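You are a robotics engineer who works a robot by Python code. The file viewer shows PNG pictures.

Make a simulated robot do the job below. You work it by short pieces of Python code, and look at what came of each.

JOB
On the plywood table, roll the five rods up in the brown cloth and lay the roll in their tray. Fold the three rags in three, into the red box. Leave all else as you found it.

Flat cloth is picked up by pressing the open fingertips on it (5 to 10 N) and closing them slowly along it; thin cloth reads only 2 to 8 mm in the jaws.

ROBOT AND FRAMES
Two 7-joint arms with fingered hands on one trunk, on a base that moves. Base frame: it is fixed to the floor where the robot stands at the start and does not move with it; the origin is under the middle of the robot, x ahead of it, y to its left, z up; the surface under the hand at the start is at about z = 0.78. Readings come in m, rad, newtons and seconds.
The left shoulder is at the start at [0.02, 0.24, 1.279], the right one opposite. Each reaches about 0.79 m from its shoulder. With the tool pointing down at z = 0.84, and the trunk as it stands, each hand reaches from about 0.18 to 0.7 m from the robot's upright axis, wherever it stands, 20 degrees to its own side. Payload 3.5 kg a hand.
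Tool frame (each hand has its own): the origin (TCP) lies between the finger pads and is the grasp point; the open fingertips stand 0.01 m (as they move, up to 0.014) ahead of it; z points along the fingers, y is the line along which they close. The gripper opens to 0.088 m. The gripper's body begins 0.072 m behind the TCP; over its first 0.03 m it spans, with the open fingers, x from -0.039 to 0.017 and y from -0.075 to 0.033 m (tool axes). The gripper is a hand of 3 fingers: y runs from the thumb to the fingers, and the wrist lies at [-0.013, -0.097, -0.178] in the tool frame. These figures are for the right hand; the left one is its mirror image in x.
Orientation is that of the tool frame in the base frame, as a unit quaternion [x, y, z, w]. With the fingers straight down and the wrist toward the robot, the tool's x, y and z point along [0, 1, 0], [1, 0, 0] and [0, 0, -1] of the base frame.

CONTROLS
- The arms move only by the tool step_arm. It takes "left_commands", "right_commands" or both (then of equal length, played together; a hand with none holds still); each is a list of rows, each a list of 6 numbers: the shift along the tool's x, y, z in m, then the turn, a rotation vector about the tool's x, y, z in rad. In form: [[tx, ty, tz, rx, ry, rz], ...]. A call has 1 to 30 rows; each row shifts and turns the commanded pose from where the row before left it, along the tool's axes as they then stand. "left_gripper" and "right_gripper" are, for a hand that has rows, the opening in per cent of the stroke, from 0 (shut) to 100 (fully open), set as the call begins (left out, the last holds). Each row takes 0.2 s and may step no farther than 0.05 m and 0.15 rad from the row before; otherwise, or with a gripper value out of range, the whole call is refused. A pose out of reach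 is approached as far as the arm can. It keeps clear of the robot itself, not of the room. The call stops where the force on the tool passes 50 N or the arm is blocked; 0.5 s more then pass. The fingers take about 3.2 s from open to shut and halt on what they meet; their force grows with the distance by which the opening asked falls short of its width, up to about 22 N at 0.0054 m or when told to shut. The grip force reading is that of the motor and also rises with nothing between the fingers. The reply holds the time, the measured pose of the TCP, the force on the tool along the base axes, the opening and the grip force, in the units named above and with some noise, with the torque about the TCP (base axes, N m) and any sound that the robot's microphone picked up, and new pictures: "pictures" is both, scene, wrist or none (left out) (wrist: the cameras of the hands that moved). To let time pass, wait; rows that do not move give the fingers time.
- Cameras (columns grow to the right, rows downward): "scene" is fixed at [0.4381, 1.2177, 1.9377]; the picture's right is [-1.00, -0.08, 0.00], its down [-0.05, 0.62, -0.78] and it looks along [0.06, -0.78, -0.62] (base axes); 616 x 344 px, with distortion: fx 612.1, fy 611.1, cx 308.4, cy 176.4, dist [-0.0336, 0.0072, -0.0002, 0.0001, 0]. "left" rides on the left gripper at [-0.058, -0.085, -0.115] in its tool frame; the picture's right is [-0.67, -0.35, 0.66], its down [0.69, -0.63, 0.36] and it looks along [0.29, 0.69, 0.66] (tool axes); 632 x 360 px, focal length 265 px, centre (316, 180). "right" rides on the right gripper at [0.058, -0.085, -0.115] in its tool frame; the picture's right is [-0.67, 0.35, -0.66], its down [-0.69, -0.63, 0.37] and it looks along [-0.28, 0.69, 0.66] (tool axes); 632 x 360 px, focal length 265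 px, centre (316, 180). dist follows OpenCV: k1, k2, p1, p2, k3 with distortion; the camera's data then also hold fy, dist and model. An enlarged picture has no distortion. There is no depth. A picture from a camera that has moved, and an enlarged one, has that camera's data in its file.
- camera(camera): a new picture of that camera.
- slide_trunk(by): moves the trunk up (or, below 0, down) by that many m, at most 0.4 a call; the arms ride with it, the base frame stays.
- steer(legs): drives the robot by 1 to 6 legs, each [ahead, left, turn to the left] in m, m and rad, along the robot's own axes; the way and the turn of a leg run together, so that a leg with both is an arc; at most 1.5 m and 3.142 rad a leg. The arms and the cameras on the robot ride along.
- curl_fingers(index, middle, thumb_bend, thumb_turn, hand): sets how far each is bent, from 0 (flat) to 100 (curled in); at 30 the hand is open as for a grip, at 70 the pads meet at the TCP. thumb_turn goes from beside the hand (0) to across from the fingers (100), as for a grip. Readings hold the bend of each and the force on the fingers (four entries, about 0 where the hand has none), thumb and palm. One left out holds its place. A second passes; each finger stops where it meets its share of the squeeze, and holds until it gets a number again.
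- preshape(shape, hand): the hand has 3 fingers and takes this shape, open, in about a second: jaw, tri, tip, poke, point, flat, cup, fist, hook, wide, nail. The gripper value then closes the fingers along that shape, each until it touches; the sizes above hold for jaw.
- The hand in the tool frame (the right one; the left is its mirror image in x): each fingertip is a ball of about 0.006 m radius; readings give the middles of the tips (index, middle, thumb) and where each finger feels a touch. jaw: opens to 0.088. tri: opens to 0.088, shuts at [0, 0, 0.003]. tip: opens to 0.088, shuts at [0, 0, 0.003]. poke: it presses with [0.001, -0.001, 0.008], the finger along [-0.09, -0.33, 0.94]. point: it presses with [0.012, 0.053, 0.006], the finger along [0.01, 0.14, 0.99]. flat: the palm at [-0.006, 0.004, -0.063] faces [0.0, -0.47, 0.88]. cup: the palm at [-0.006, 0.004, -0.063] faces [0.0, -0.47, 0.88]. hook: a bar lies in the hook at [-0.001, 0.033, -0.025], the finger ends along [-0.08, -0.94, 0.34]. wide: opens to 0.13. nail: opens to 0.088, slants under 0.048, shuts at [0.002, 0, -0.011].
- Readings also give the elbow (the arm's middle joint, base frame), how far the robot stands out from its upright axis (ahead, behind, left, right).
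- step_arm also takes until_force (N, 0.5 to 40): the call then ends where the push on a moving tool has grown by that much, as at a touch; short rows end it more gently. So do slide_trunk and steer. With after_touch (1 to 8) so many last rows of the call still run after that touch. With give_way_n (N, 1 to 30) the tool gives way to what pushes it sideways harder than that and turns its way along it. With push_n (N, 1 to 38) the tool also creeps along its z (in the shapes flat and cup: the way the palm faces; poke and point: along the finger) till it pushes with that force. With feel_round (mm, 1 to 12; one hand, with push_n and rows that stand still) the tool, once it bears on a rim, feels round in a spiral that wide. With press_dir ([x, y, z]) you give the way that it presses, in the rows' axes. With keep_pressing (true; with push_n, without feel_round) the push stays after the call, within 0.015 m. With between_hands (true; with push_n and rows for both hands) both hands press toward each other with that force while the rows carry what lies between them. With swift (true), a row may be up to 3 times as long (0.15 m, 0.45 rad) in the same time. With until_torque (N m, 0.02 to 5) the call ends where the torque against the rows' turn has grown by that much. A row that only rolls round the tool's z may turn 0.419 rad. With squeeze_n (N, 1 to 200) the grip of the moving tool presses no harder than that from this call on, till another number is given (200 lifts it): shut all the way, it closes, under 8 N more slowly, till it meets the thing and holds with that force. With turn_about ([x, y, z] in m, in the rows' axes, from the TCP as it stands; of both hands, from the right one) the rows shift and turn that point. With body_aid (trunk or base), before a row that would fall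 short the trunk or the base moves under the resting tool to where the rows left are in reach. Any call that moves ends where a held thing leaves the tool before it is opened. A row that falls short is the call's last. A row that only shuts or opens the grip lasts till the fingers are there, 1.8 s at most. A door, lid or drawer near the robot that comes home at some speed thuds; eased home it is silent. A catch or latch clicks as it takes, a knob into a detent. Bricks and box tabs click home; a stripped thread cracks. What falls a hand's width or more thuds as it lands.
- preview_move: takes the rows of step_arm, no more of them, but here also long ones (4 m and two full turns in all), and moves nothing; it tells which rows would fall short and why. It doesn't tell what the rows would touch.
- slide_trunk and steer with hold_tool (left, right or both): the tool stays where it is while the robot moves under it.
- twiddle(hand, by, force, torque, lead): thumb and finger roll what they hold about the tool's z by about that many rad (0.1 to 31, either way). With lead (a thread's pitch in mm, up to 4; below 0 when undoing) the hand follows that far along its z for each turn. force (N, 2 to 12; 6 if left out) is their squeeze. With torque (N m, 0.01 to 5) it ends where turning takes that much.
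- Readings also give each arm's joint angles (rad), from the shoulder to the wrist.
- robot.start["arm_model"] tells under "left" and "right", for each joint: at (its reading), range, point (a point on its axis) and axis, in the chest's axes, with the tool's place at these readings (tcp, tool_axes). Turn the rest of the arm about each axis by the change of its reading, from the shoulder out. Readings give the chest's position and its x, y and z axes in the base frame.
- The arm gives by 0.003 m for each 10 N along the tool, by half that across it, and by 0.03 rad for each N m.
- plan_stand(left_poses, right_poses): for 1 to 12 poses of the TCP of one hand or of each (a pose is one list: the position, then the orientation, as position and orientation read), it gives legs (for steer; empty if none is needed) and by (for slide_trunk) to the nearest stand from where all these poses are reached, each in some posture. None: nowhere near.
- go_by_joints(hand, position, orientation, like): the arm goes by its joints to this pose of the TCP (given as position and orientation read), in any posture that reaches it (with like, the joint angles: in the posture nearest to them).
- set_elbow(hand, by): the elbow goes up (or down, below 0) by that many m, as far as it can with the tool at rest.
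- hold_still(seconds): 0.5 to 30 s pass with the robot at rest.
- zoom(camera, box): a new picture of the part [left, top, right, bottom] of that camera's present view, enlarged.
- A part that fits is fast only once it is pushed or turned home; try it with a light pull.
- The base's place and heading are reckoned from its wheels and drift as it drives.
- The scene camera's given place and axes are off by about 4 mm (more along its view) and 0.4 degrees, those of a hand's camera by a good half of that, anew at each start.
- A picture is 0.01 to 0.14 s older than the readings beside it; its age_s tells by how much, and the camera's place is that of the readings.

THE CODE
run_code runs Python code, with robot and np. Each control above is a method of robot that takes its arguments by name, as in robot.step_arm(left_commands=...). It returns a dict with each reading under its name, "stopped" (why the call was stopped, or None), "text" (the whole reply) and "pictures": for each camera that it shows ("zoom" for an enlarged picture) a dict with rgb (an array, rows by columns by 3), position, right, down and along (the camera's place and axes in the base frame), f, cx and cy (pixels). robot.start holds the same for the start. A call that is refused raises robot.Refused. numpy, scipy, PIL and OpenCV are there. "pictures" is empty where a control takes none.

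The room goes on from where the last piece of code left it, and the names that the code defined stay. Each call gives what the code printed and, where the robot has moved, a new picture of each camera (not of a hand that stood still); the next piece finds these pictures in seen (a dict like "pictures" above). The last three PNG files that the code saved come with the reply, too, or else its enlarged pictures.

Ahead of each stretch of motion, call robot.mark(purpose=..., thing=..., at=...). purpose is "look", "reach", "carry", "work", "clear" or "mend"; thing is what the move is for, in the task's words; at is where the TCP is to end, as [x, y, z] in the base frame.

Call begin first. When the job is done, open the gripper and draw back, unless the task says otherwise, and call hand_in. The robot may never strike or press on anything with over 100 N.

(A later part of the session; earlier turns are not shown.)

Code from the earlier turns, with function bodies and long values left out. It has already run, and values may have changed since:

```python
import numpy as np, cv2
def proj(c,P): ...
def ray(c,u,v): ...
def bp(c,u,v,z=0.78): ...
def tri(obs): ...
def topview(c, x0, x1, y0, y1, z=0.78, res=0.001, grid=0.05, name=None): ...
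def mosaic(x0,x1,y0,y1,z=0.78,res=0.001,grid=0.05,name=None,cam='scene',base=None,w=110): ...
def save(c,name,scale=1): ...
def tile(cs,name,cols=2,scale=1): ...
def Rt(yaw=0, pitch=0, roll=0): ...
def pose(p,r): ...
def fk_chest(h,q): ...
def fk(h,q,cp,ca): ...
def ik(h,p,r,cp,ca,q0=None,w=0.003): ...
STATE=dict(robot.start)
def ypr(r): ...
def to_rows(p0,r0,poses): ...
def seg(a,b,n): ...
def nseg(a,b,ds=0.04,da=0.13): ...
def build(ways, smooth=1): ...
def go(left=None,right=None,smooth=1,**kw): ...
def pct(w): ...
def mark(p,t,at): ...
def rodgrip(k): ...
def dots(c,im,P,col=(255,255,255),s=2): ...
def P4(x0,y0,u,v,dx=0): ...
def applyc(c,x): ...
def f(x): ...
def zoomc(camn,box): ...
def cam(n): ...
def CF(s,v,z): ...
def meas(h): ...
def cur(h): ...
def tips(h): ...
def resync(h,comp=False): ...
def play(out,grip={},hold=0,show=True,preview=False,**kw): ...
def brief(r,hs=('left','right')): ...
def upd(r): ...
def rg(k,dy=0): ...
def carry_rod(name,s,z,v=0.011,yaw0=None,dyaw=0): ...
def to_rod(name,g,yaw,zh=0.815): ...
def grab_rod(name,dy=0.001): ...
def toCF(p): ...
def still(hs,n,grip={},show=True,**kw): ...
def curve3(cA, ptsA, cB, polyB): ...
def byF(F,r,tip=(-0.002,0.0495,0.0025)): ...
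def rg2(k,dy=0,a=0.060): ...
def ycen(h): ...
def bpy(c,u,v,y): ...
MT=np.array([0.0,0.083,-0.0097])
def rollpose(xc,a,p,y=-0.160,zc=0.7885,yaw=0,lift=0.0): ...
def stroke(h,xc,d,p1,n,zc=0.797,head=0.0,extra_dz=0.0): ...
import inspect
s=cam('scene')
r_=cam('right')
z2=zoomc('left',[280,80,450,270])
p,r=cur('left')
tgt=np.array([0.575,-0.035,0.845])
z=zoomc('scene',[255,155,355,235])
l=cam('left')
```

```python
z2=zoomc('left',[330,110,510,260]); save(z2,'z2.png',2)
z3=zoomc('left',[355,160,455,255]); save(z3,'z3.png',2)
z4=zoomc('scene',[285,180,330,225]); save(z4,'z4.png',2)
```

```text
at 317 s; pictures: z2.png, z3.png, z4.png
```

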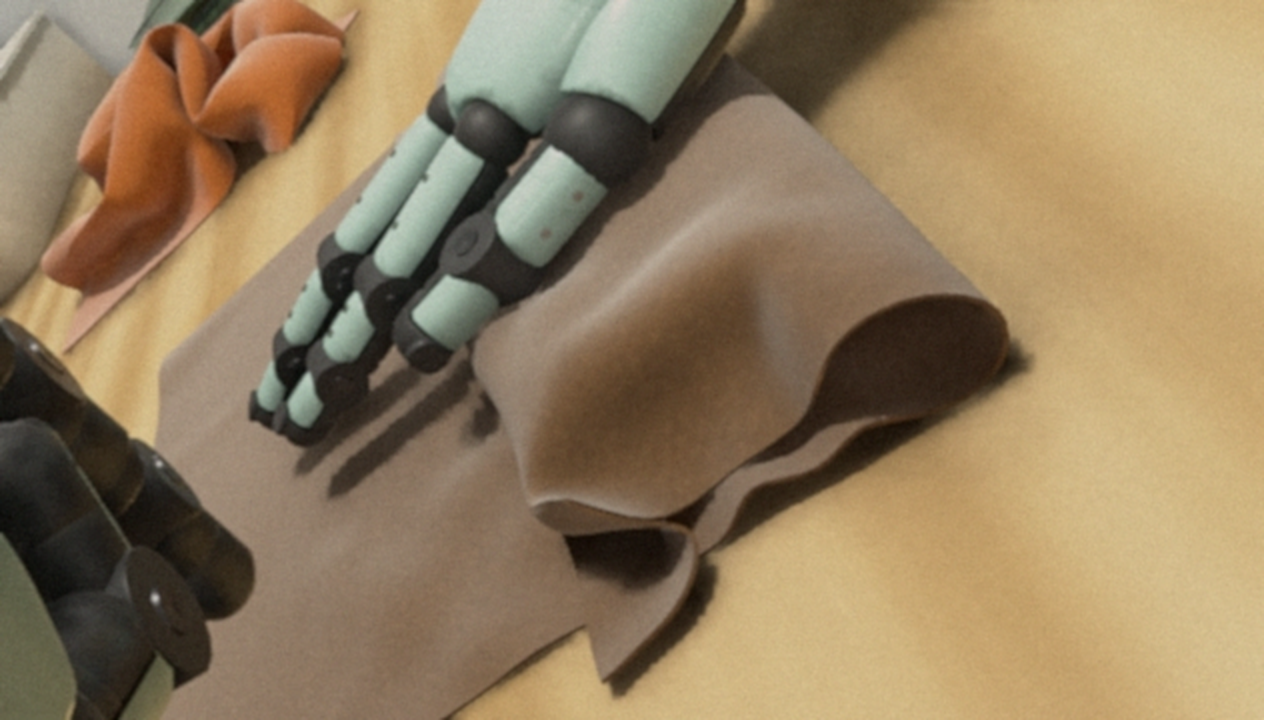

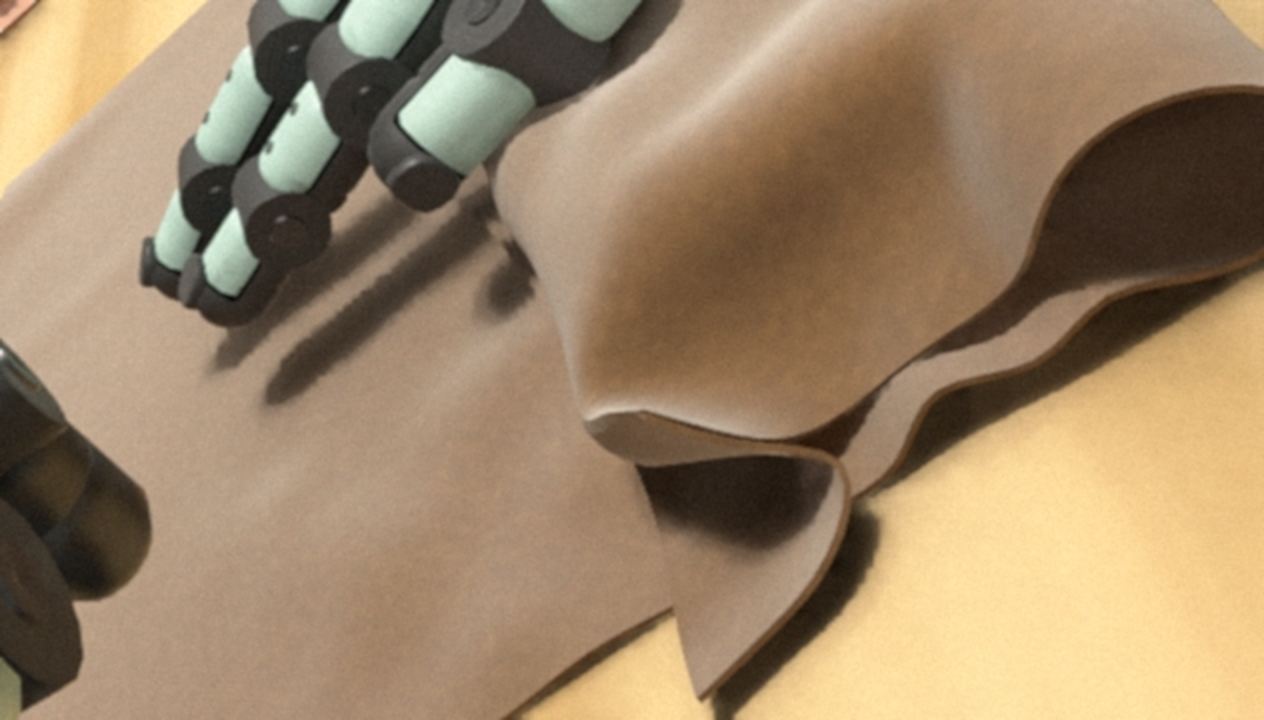

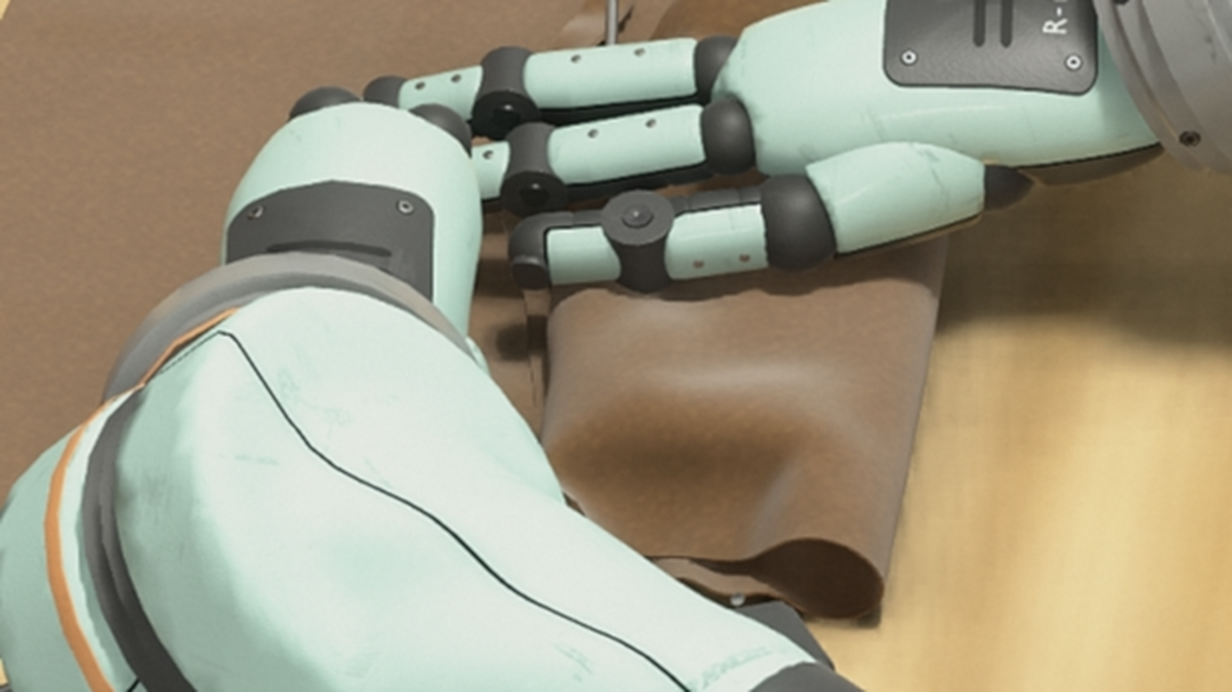

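```python
print(tips('right'))
o=stroke('right',0.545,0.018,22.7,9)
print(o[-1][0])
mark('work','brown cloth with the five rods',o[-1][0])
res=play({'right':o},push_n=4,hold=1)
print(tips('right'))
z=zoomc('scene',[255,155,355,235]); save(z,'z.png',2)
z2=zoomc('left',[310,110,510,270]); save(z2,'z2.png',2)
mosaic(0.42,0.70,-0.33,-0.02,z=0.785,res=0.0004,grid=0.02,name='m.png')
```

```text
[[ 0.5916 -0.1504  0.7972]
 [ 0.6009 -0.1712  0.7946]
 [ 0.5554 -0.1354  0.8019]]
[ 0.5605 -0.1611  0.7418]
  err right [0.6 0.4 4.6]
t 319.2 stopped None
  right [ 0.5611 -0.1607  0.7464] ypr [-0.2 22.7 -0.2] F [-0.1, -0.1, 3.9] gap 0.0 gf 0.1 ff [0.0, 0.1, 0.1, 0.1, 0.3, 0.1] elb [0.297, -0.44, 0.893]
[[ 0.6279 -0.1506  0.797 ]
 [ 0.6371 -0.1713  0.7945]
 [ 0.5911 -0.1338  0.8009]]
at 322 s; pictures: scene, right, z.png, z2.png, m.png
```

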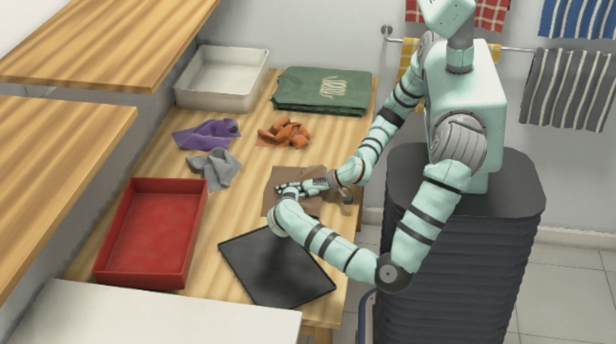

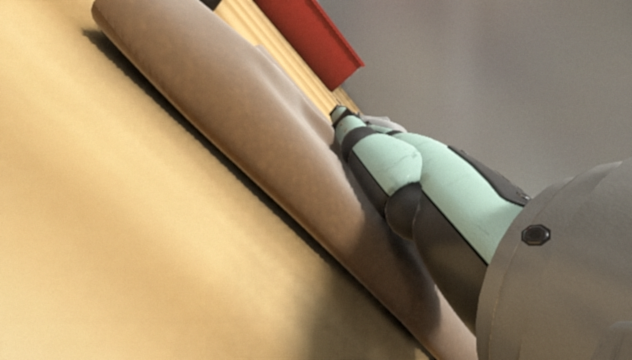

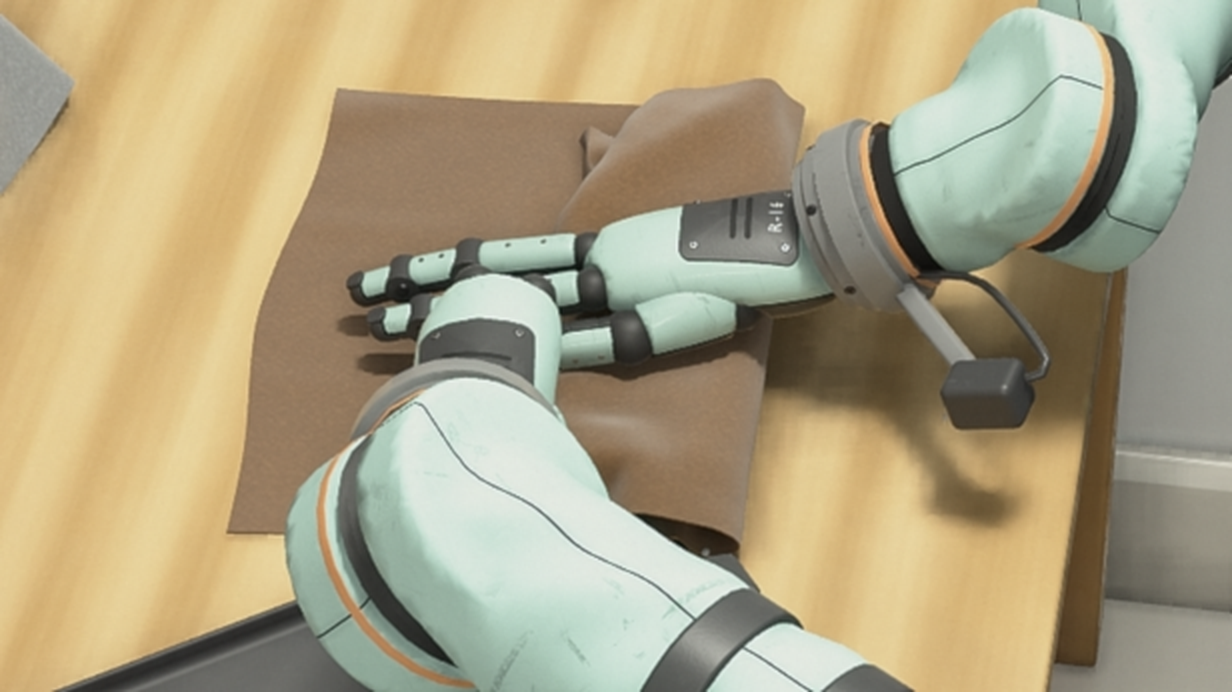

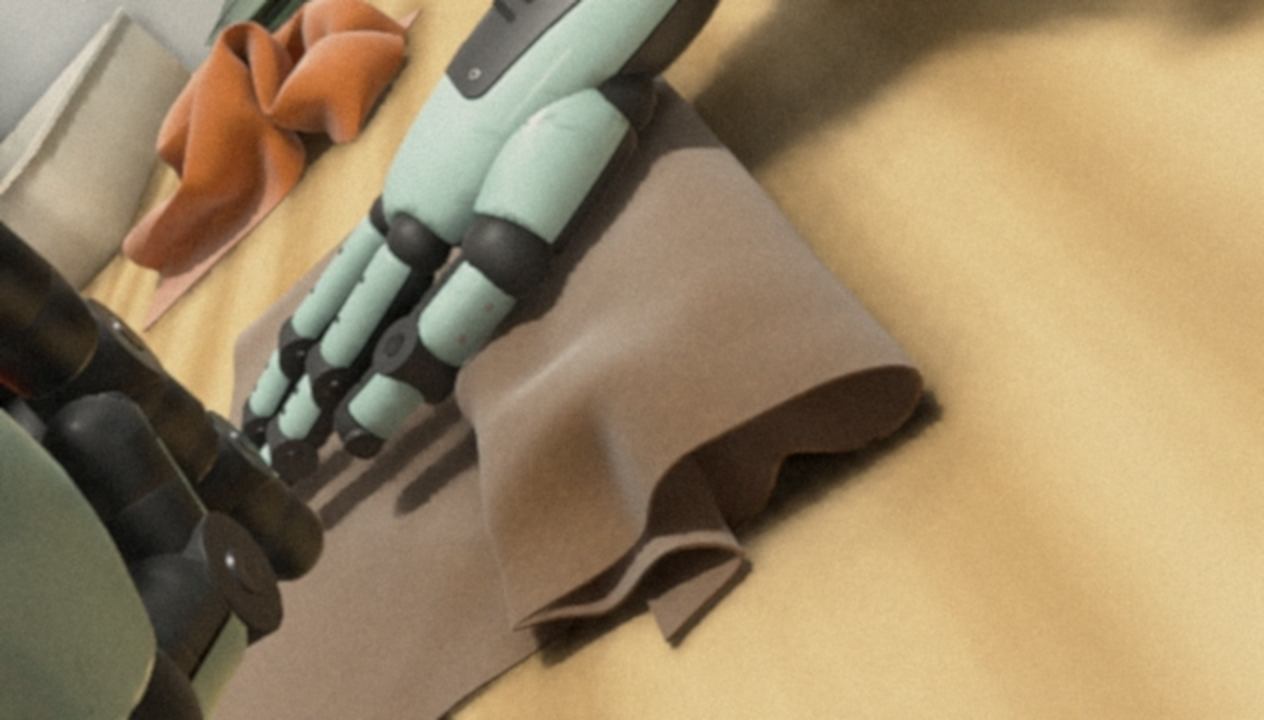

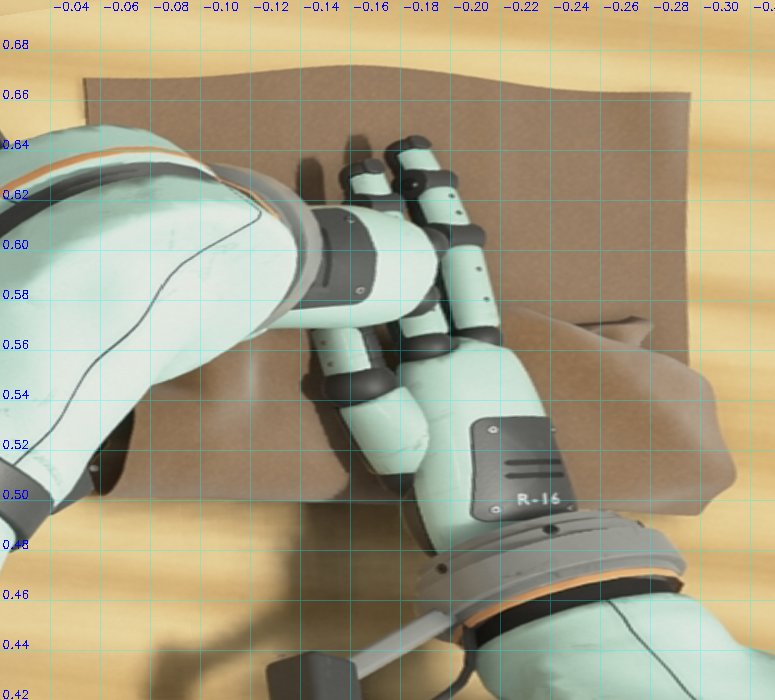

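```python
def flatstroke(h,d,n,dy=0.0):
    p,rr=cur(h); return [(np.array(p)+np.array([2*d,dy,0])*(i+1)/n,rr) for i in range(n)]
o=flatstroke('right',0.024,12)
mark('work','brown cloth with the five rods',o[-1][0])
res=play({'right':o},push_n=4,hold=1)
print(tips('right'))
z=zoomc('scene',[255,155,355,235]); save(z,'z.png',2)
z2=zoomc('left',[290,110,510,290]); save(z2,'z2.png',2)
mosaic(0.42,0.72,-0.33,-0.02,z=0.785,res=0.0004,grid=0.02,name='m.png')
```

```text
err right [-0.8 -1.2  0.1]
t 324.8 stopped None
  right [ 0.6085 -0.1619  0.7454] ypr [-0.2 22.5 -0.1] F [0.2, 1.2, 4.1] gap 0.0 gf 0.0 ff [0.0, 0.0, 0.0, 0.1, 0.1, 0.1] elb [0.326, -0.432, 0.904]
[[ 0.6755 -0.1518  0.7957]
 [ 0.6847 -0.1726  0.7931]
 [ 0.6391 -0.1355  0.8011]]
at 327 s; pictures: scene, right, z.png, z2.png, m.png
```

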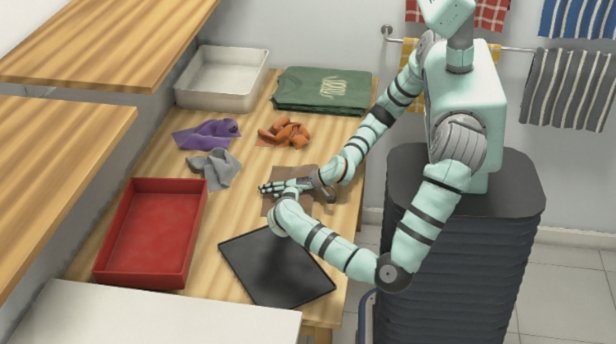

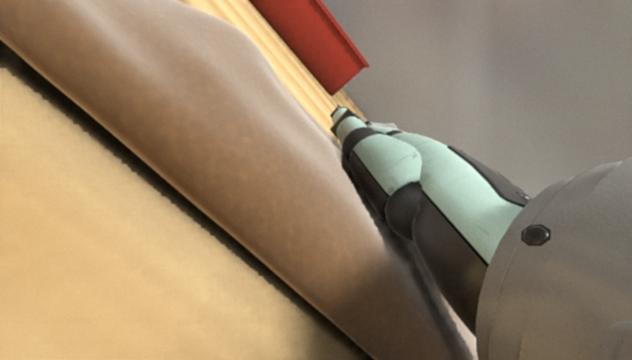

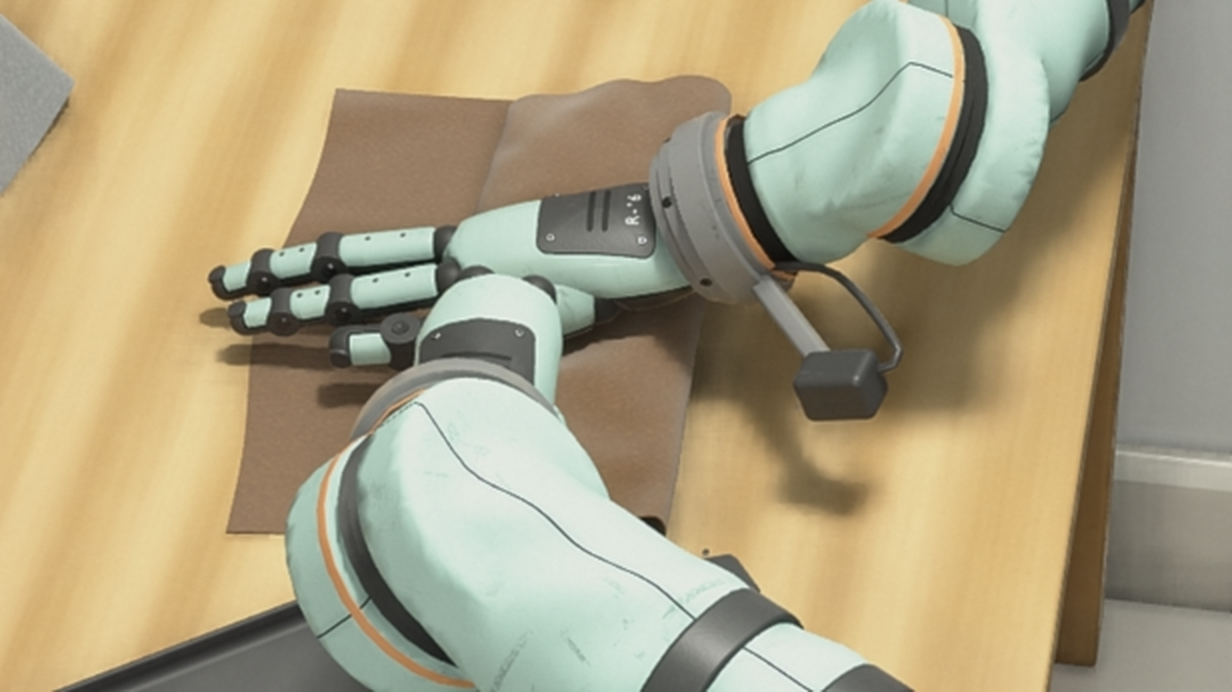

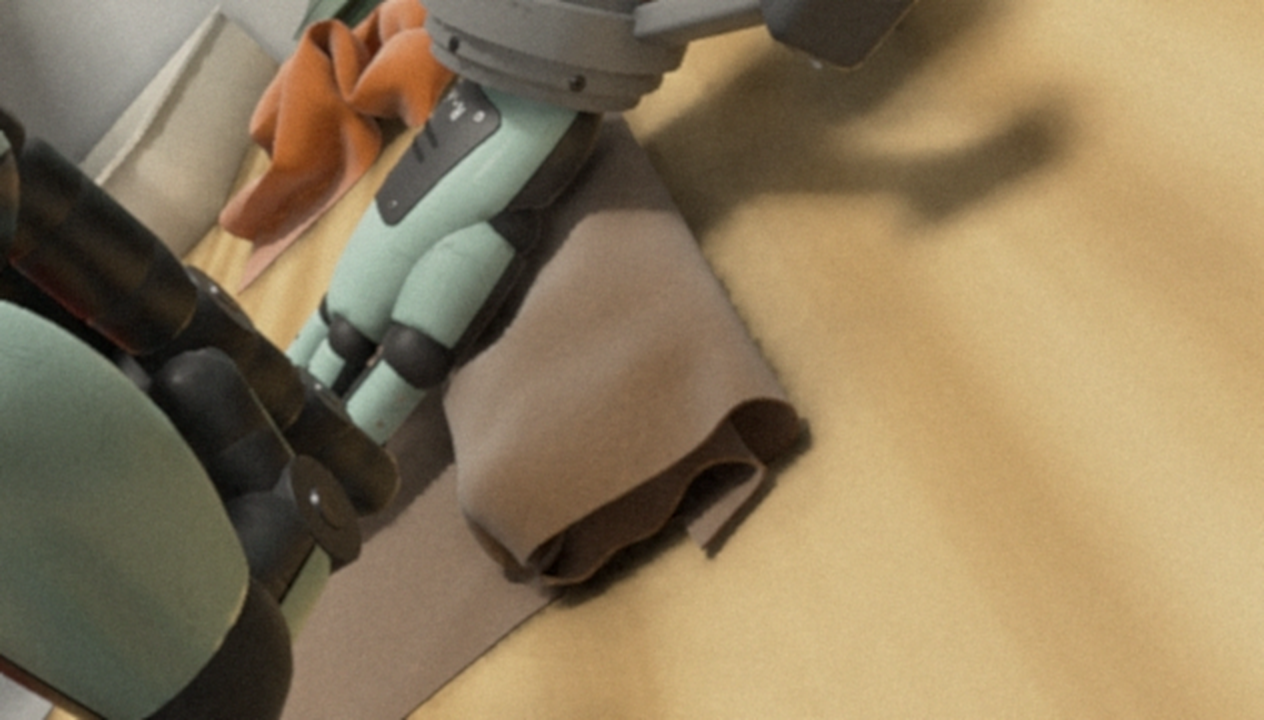

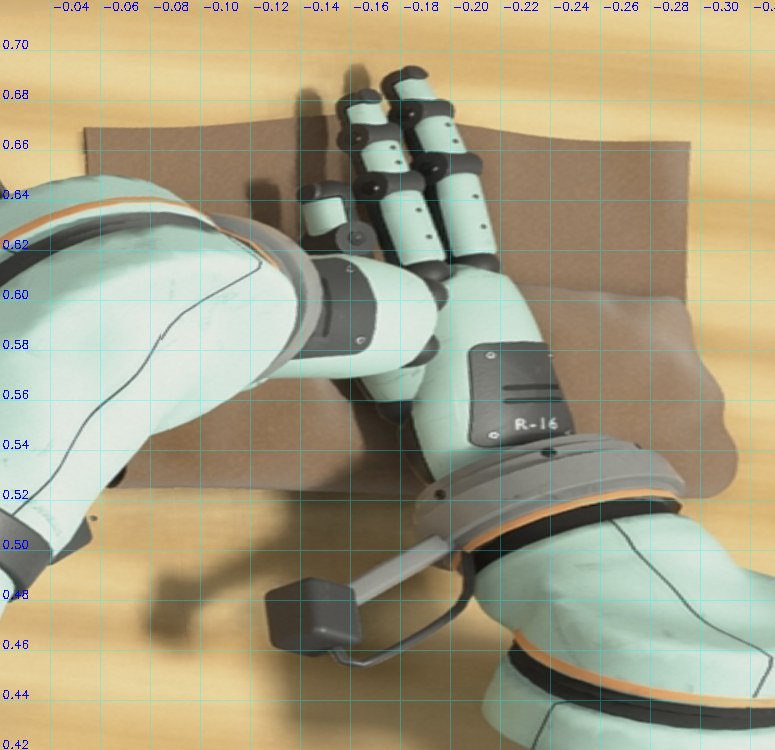

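```python
o=flatstroke('right',0.015,8)
mark('work','brown cloth with the five rods',o[-1][0])
res=play({'right':o},push_n=4,hold=1)
if not res['stopped']:
    p,rr=cur('right')
    tgt=np.array([0.560,-0.162,0.772])
    mark('reach','brown cloth with the five rods',tgt)
    res=go(right=[(p+[0,0,0.012],rr,0.012),(p+[-0.012,0,0.028],rr,0.02),(tgt,Rt(0,22.7,0),0.025)])
print(tips('right'))
z=zoomc('scene',[255,155,355,235]); save(z,'z.png',2)
z2=zoomc('left',[290,110,510,290]); save(z2,'z2.png',2)
mosaic(0.42,0.72,-0.33,-0.02,z=0.785,res=0.0004,grid=0.02,name='m.png')
```

```text
err right [-0.1  0.5 -1.5]
t 329.6 stopped None
  right [ 0.6386 -0.1616  0.7428] ypr [-0.2 22.4 -0.2] F [0.6, -0.4, 6.6] gap 0.0 gf 0.1 ff [0.1, 0.1, 0.0, 0.0, 1.8, 0.1] elb [0.343, -0.423, 0.911]
  err right [-0.7  0.3 -0.5]
t 331.3 stopped None
  right [ 0.5593 -0.1617  0.7715] ypr [-0.3 23.1  0.1] F [1.2, -0.5, -0.1] gap 0.0 gf 0.0 ff [0.1, 0.0, 0.1, 0.0, 0.0, 0.0] elb [0.289, -0.44, 0.891]
[[ 0.6257 -0.1518  0.8226]
 [ 0.635  -0.1725  0.82  ]
 [ 0.5869 -0.1278  0.8265]]
at 331 s; pictures: scene, right, z.png, z2.png, m.png
```

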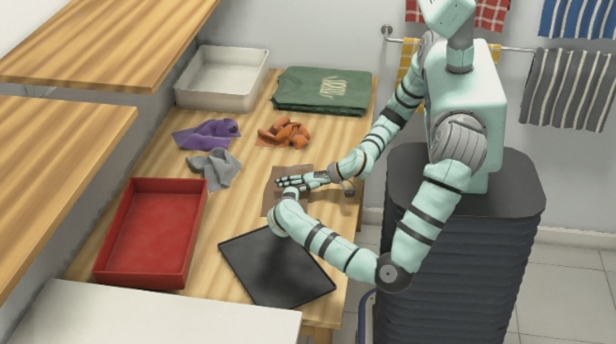

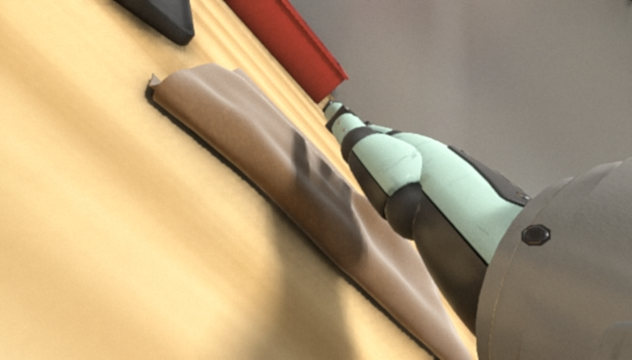

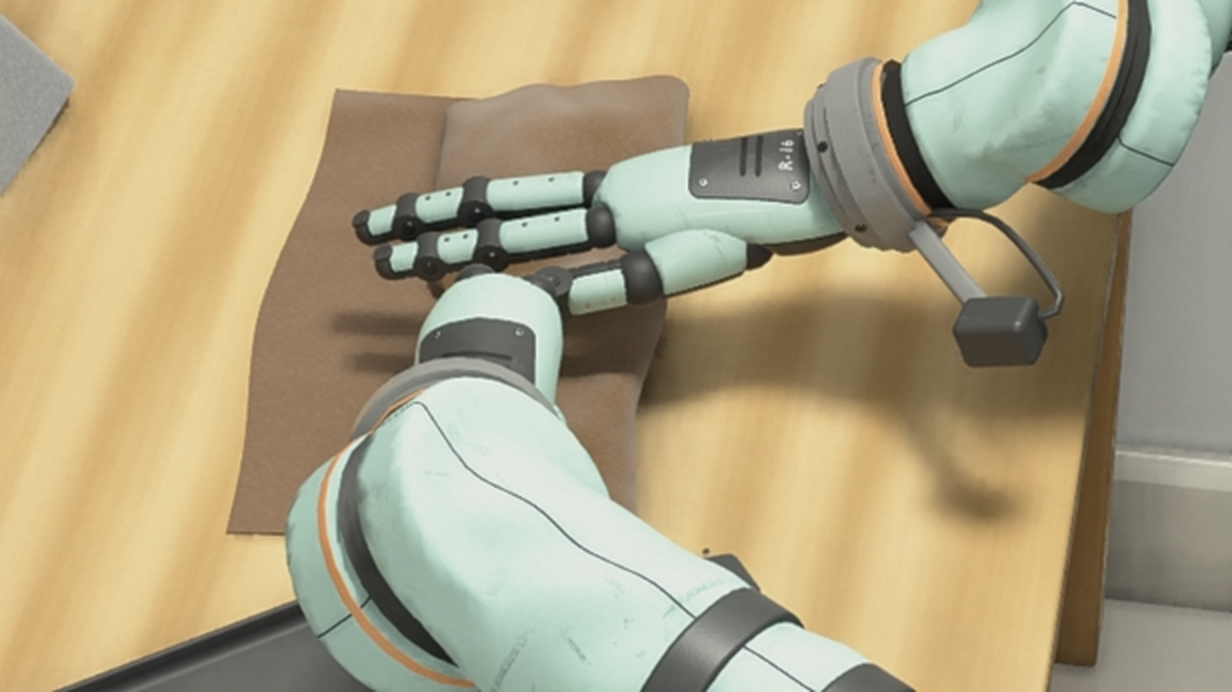

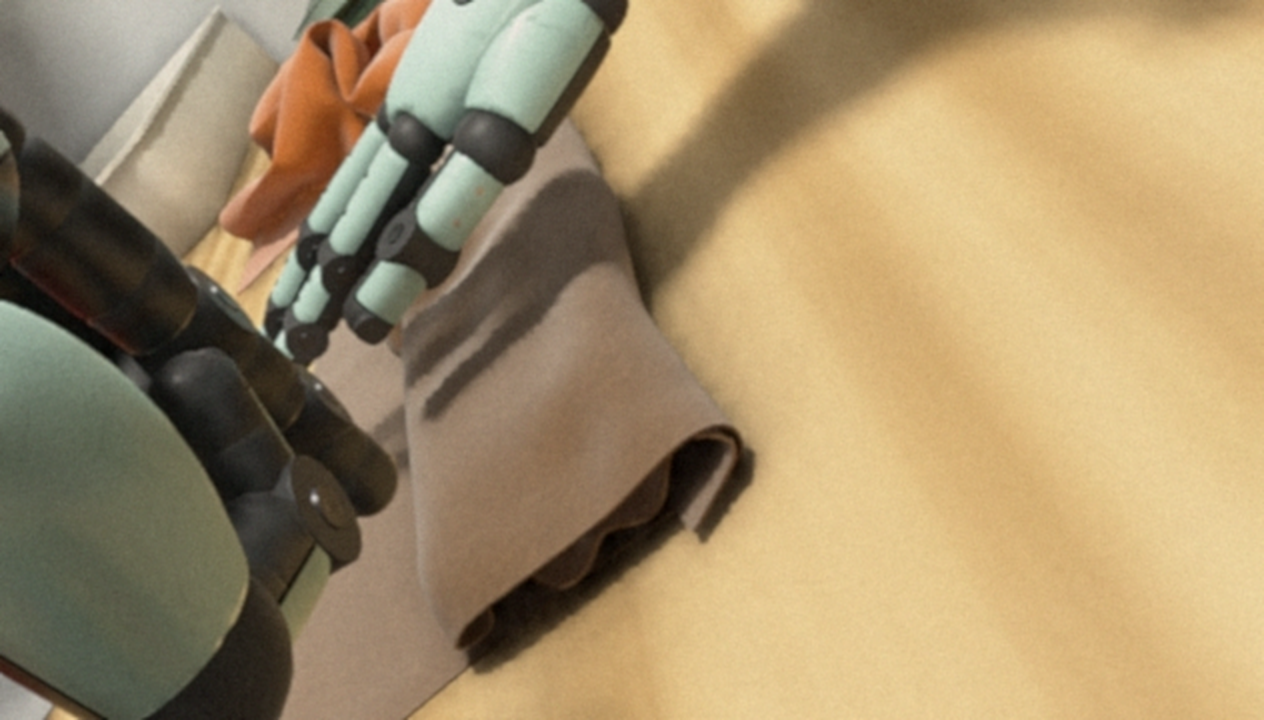

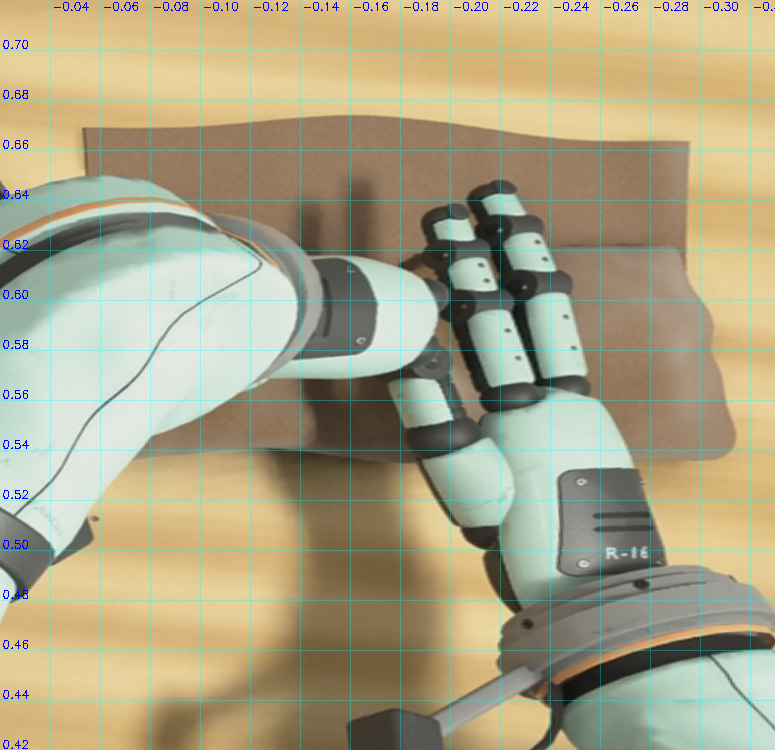

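```python
rr=Rt(0,22.7,0)
mark('work','brown cloth with the five rods',[0.64,-0.162,0.746])
res=go(right=[([0.560,-0.162,0.757],rr,0.008)])
if not res['stopped']:
    res=still('right',4,push_n=4)
print(tips('right'))
if not res['stopped']:
    p,rr=cur('right'); n=18; d=0.038
    o=[(np.array(p)+np.array([2*d*(i+1)/n,0,-0.006*min(1,(i+1)/14)]),rr) for i in range(n)]
    res=play({'right':o},push_n=4)
print(tips('right'))
z=zoomc('scene',[245,155,345,235]); save(z,'z.png',2)
z2=zoomc('left',[250,130,470,310]); save(z2,'z2.png',2)
mosaic(0.48,0.78,-0.33,-0.02,z=0.785,res=0.0004,grid=0.02,name='m.png')
```

```text
err right [-0.8 -0.1  0.4]
t 332.1 stopped None
  right [ 0.5592 -0.1621  0.7574] ypr [-0.3 23.1  0.1] F [0.1, -0.1, 0.0] gap 0.0 gf 0.0 ff [0.0, 0.0, 0.0, 0.1, 0.1, 0.0] elb [0.288, -0.44, 0.89]
t 333.2 stopped None
  right [ 0.5588 -0.162   0.7526] ypr [-0.3 23.1  0.1] F [0.4, -0.44, -0.12] gap 0.0 gf 0.2 ff [0.0, 0.0, 0.1, 0.0, 0.1, 0.0] elb [0.287, -0.44, 0.89]
[[ 0.6252 -0.1521  0.8037]
 [ 0.6345 -0.1728  0.8011]
 [ 0.5864 -0.1281  0.8076]]
  err right [ 0.4  0.1 -0.3]
t 337.3 stopped None
  right [ 0.6351 -0.1618  0.7464] ypr [-0.2 22.8  0.2] F [-0.6, 0.4, 2.3] gap 0.0 gf 0.0 ff [0.1, 0.1, 0.0, 0.0, 0.0, 0.0] elb [0.334, -0.423, 0.906]
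[[ 0.7017 -0.1518  0.7972]
 [ 0.711  -0.1725  0.7945]
 [ 0.6632 -0.1273  0.8003]]
at 338 s; pictures: scene, right, z.png, z2.png, m.png
```

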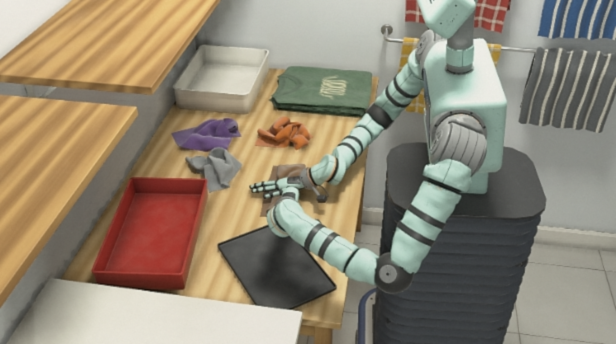

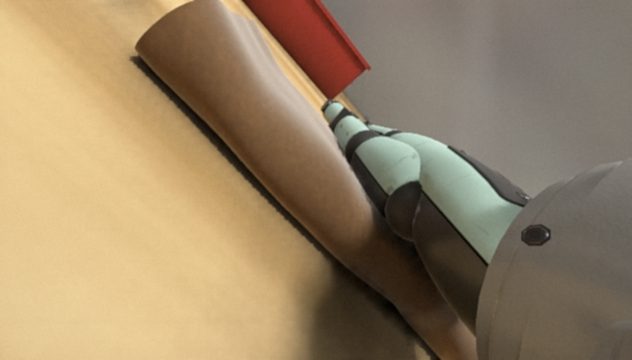

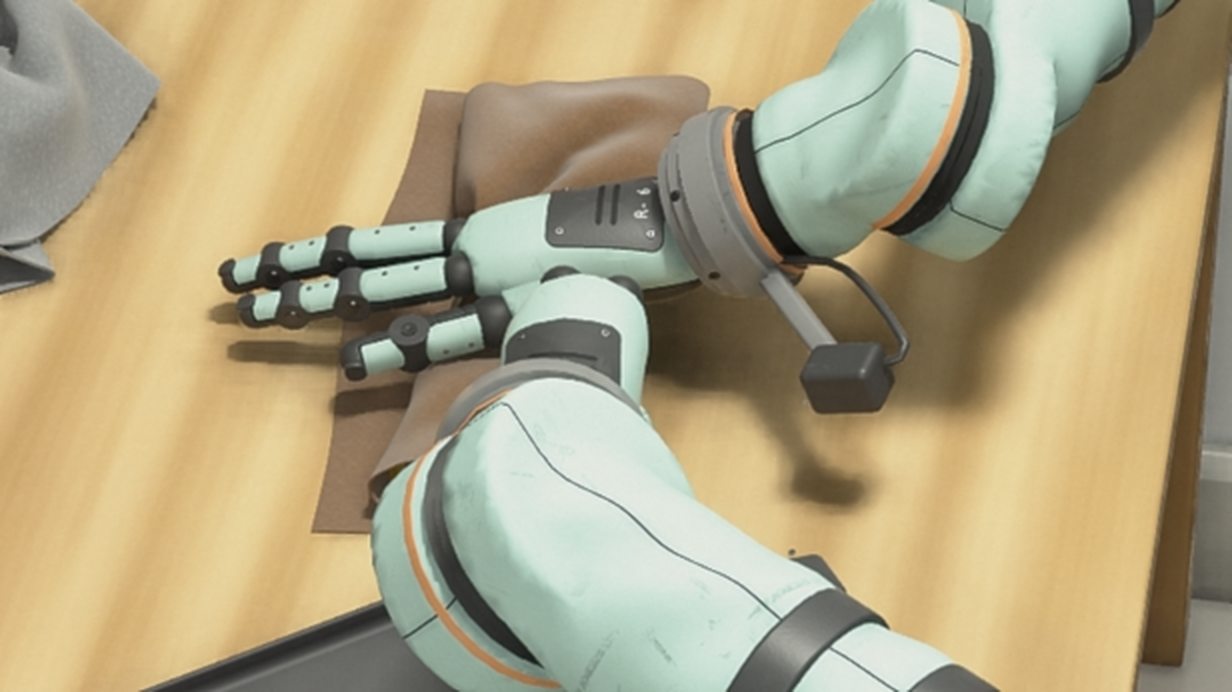

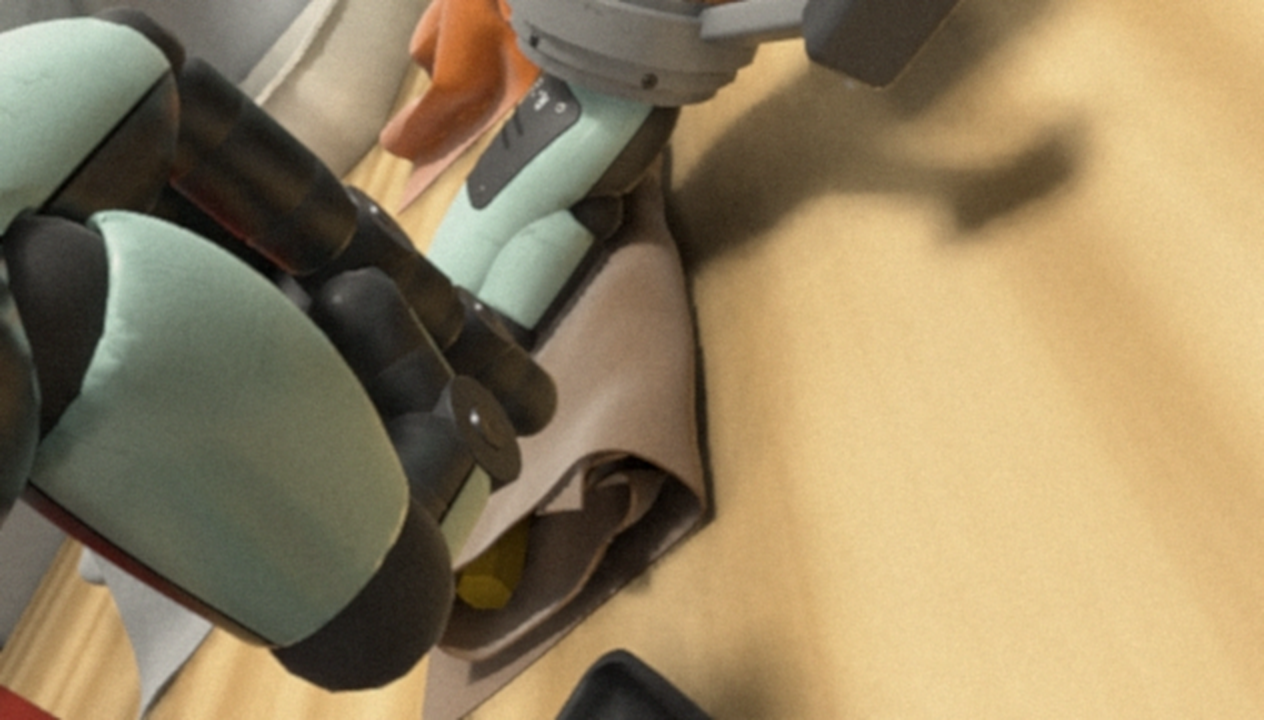

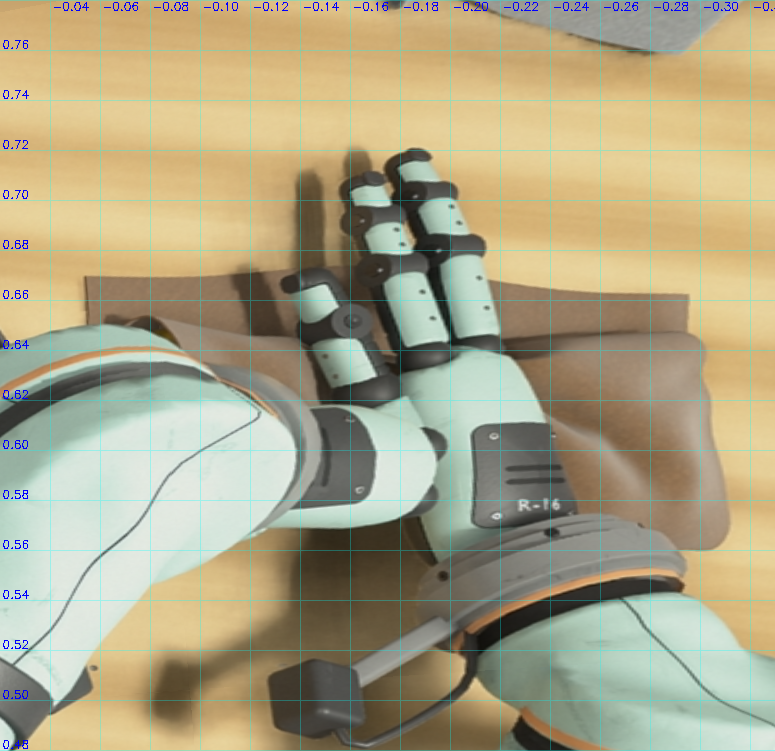

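```python
o=flatstroke('right',0.028,14)
mark('work','brown cloth with the five rods',o[-1][0])
res=play({'right':o},push_n=4)
zz=zoomc('scene',[235,155,335,235])
if not res['stopped']:
    p,rr=cur('right')
    tgt=np.array([0.632,-0.160,0.764])
    mark('reach','brown cloth with the five rods',tgt)
    res=go(right=[(p+[0,0,0.012],rr,0.012),(p+[-0.012,0,0.026],rr,0.02),(tgt+[0.006,0,0.006],rr,0.025),(tgt,Rt(0,22.7,0),0.025)])
print(tips('right'))
z=zoomc('scene',[235,155,335,235]); tile([zz,z],'z.png',1,1.5)
z2=zoomc('left',[230,130,450,330]); save(z2,'z2.png',2)
mosaic(0.50,0.80,-0.33,-0.02,z=0.785,res=0.0004,grid=0.02,name='m.png')
```

```text
err right [ 0.5 -0.6 -1.5]
t 340.9 stopped None
  right [ 0.6918 -0.1625  0.7442] ypr [-0.2 22.6 -0. ] F [-0.5, 0.5, 3.3] gap 0.0 gf 0.1 ff [0.0, 0.1, 0.0, 0.0, 0.0, 0.0] elb [0.368, -0.406, 0.923]
  err right [-1.3  0.1 -1.4]
t 342.6 stopped None
  right [ 0.6307 -0.1599  0.7626] ypr [ 0.3 22.8 -0.1] F [0.9, 0.0, 0.4] gap 0.0 gf 0.0 ff [0.0, 0.1, 0.0, 0.1, 0.0, 0.1] elb [0.329, -0.423, 0.903]
[[ 0.6973 -0.1492  0.8133]
 [ 0.7067 -0.1698  0.8108]
 [ 0.659  -0.1245  0.8176]]
at 343 s; pictures: scene, right, z.png, z2.png, m.png
```

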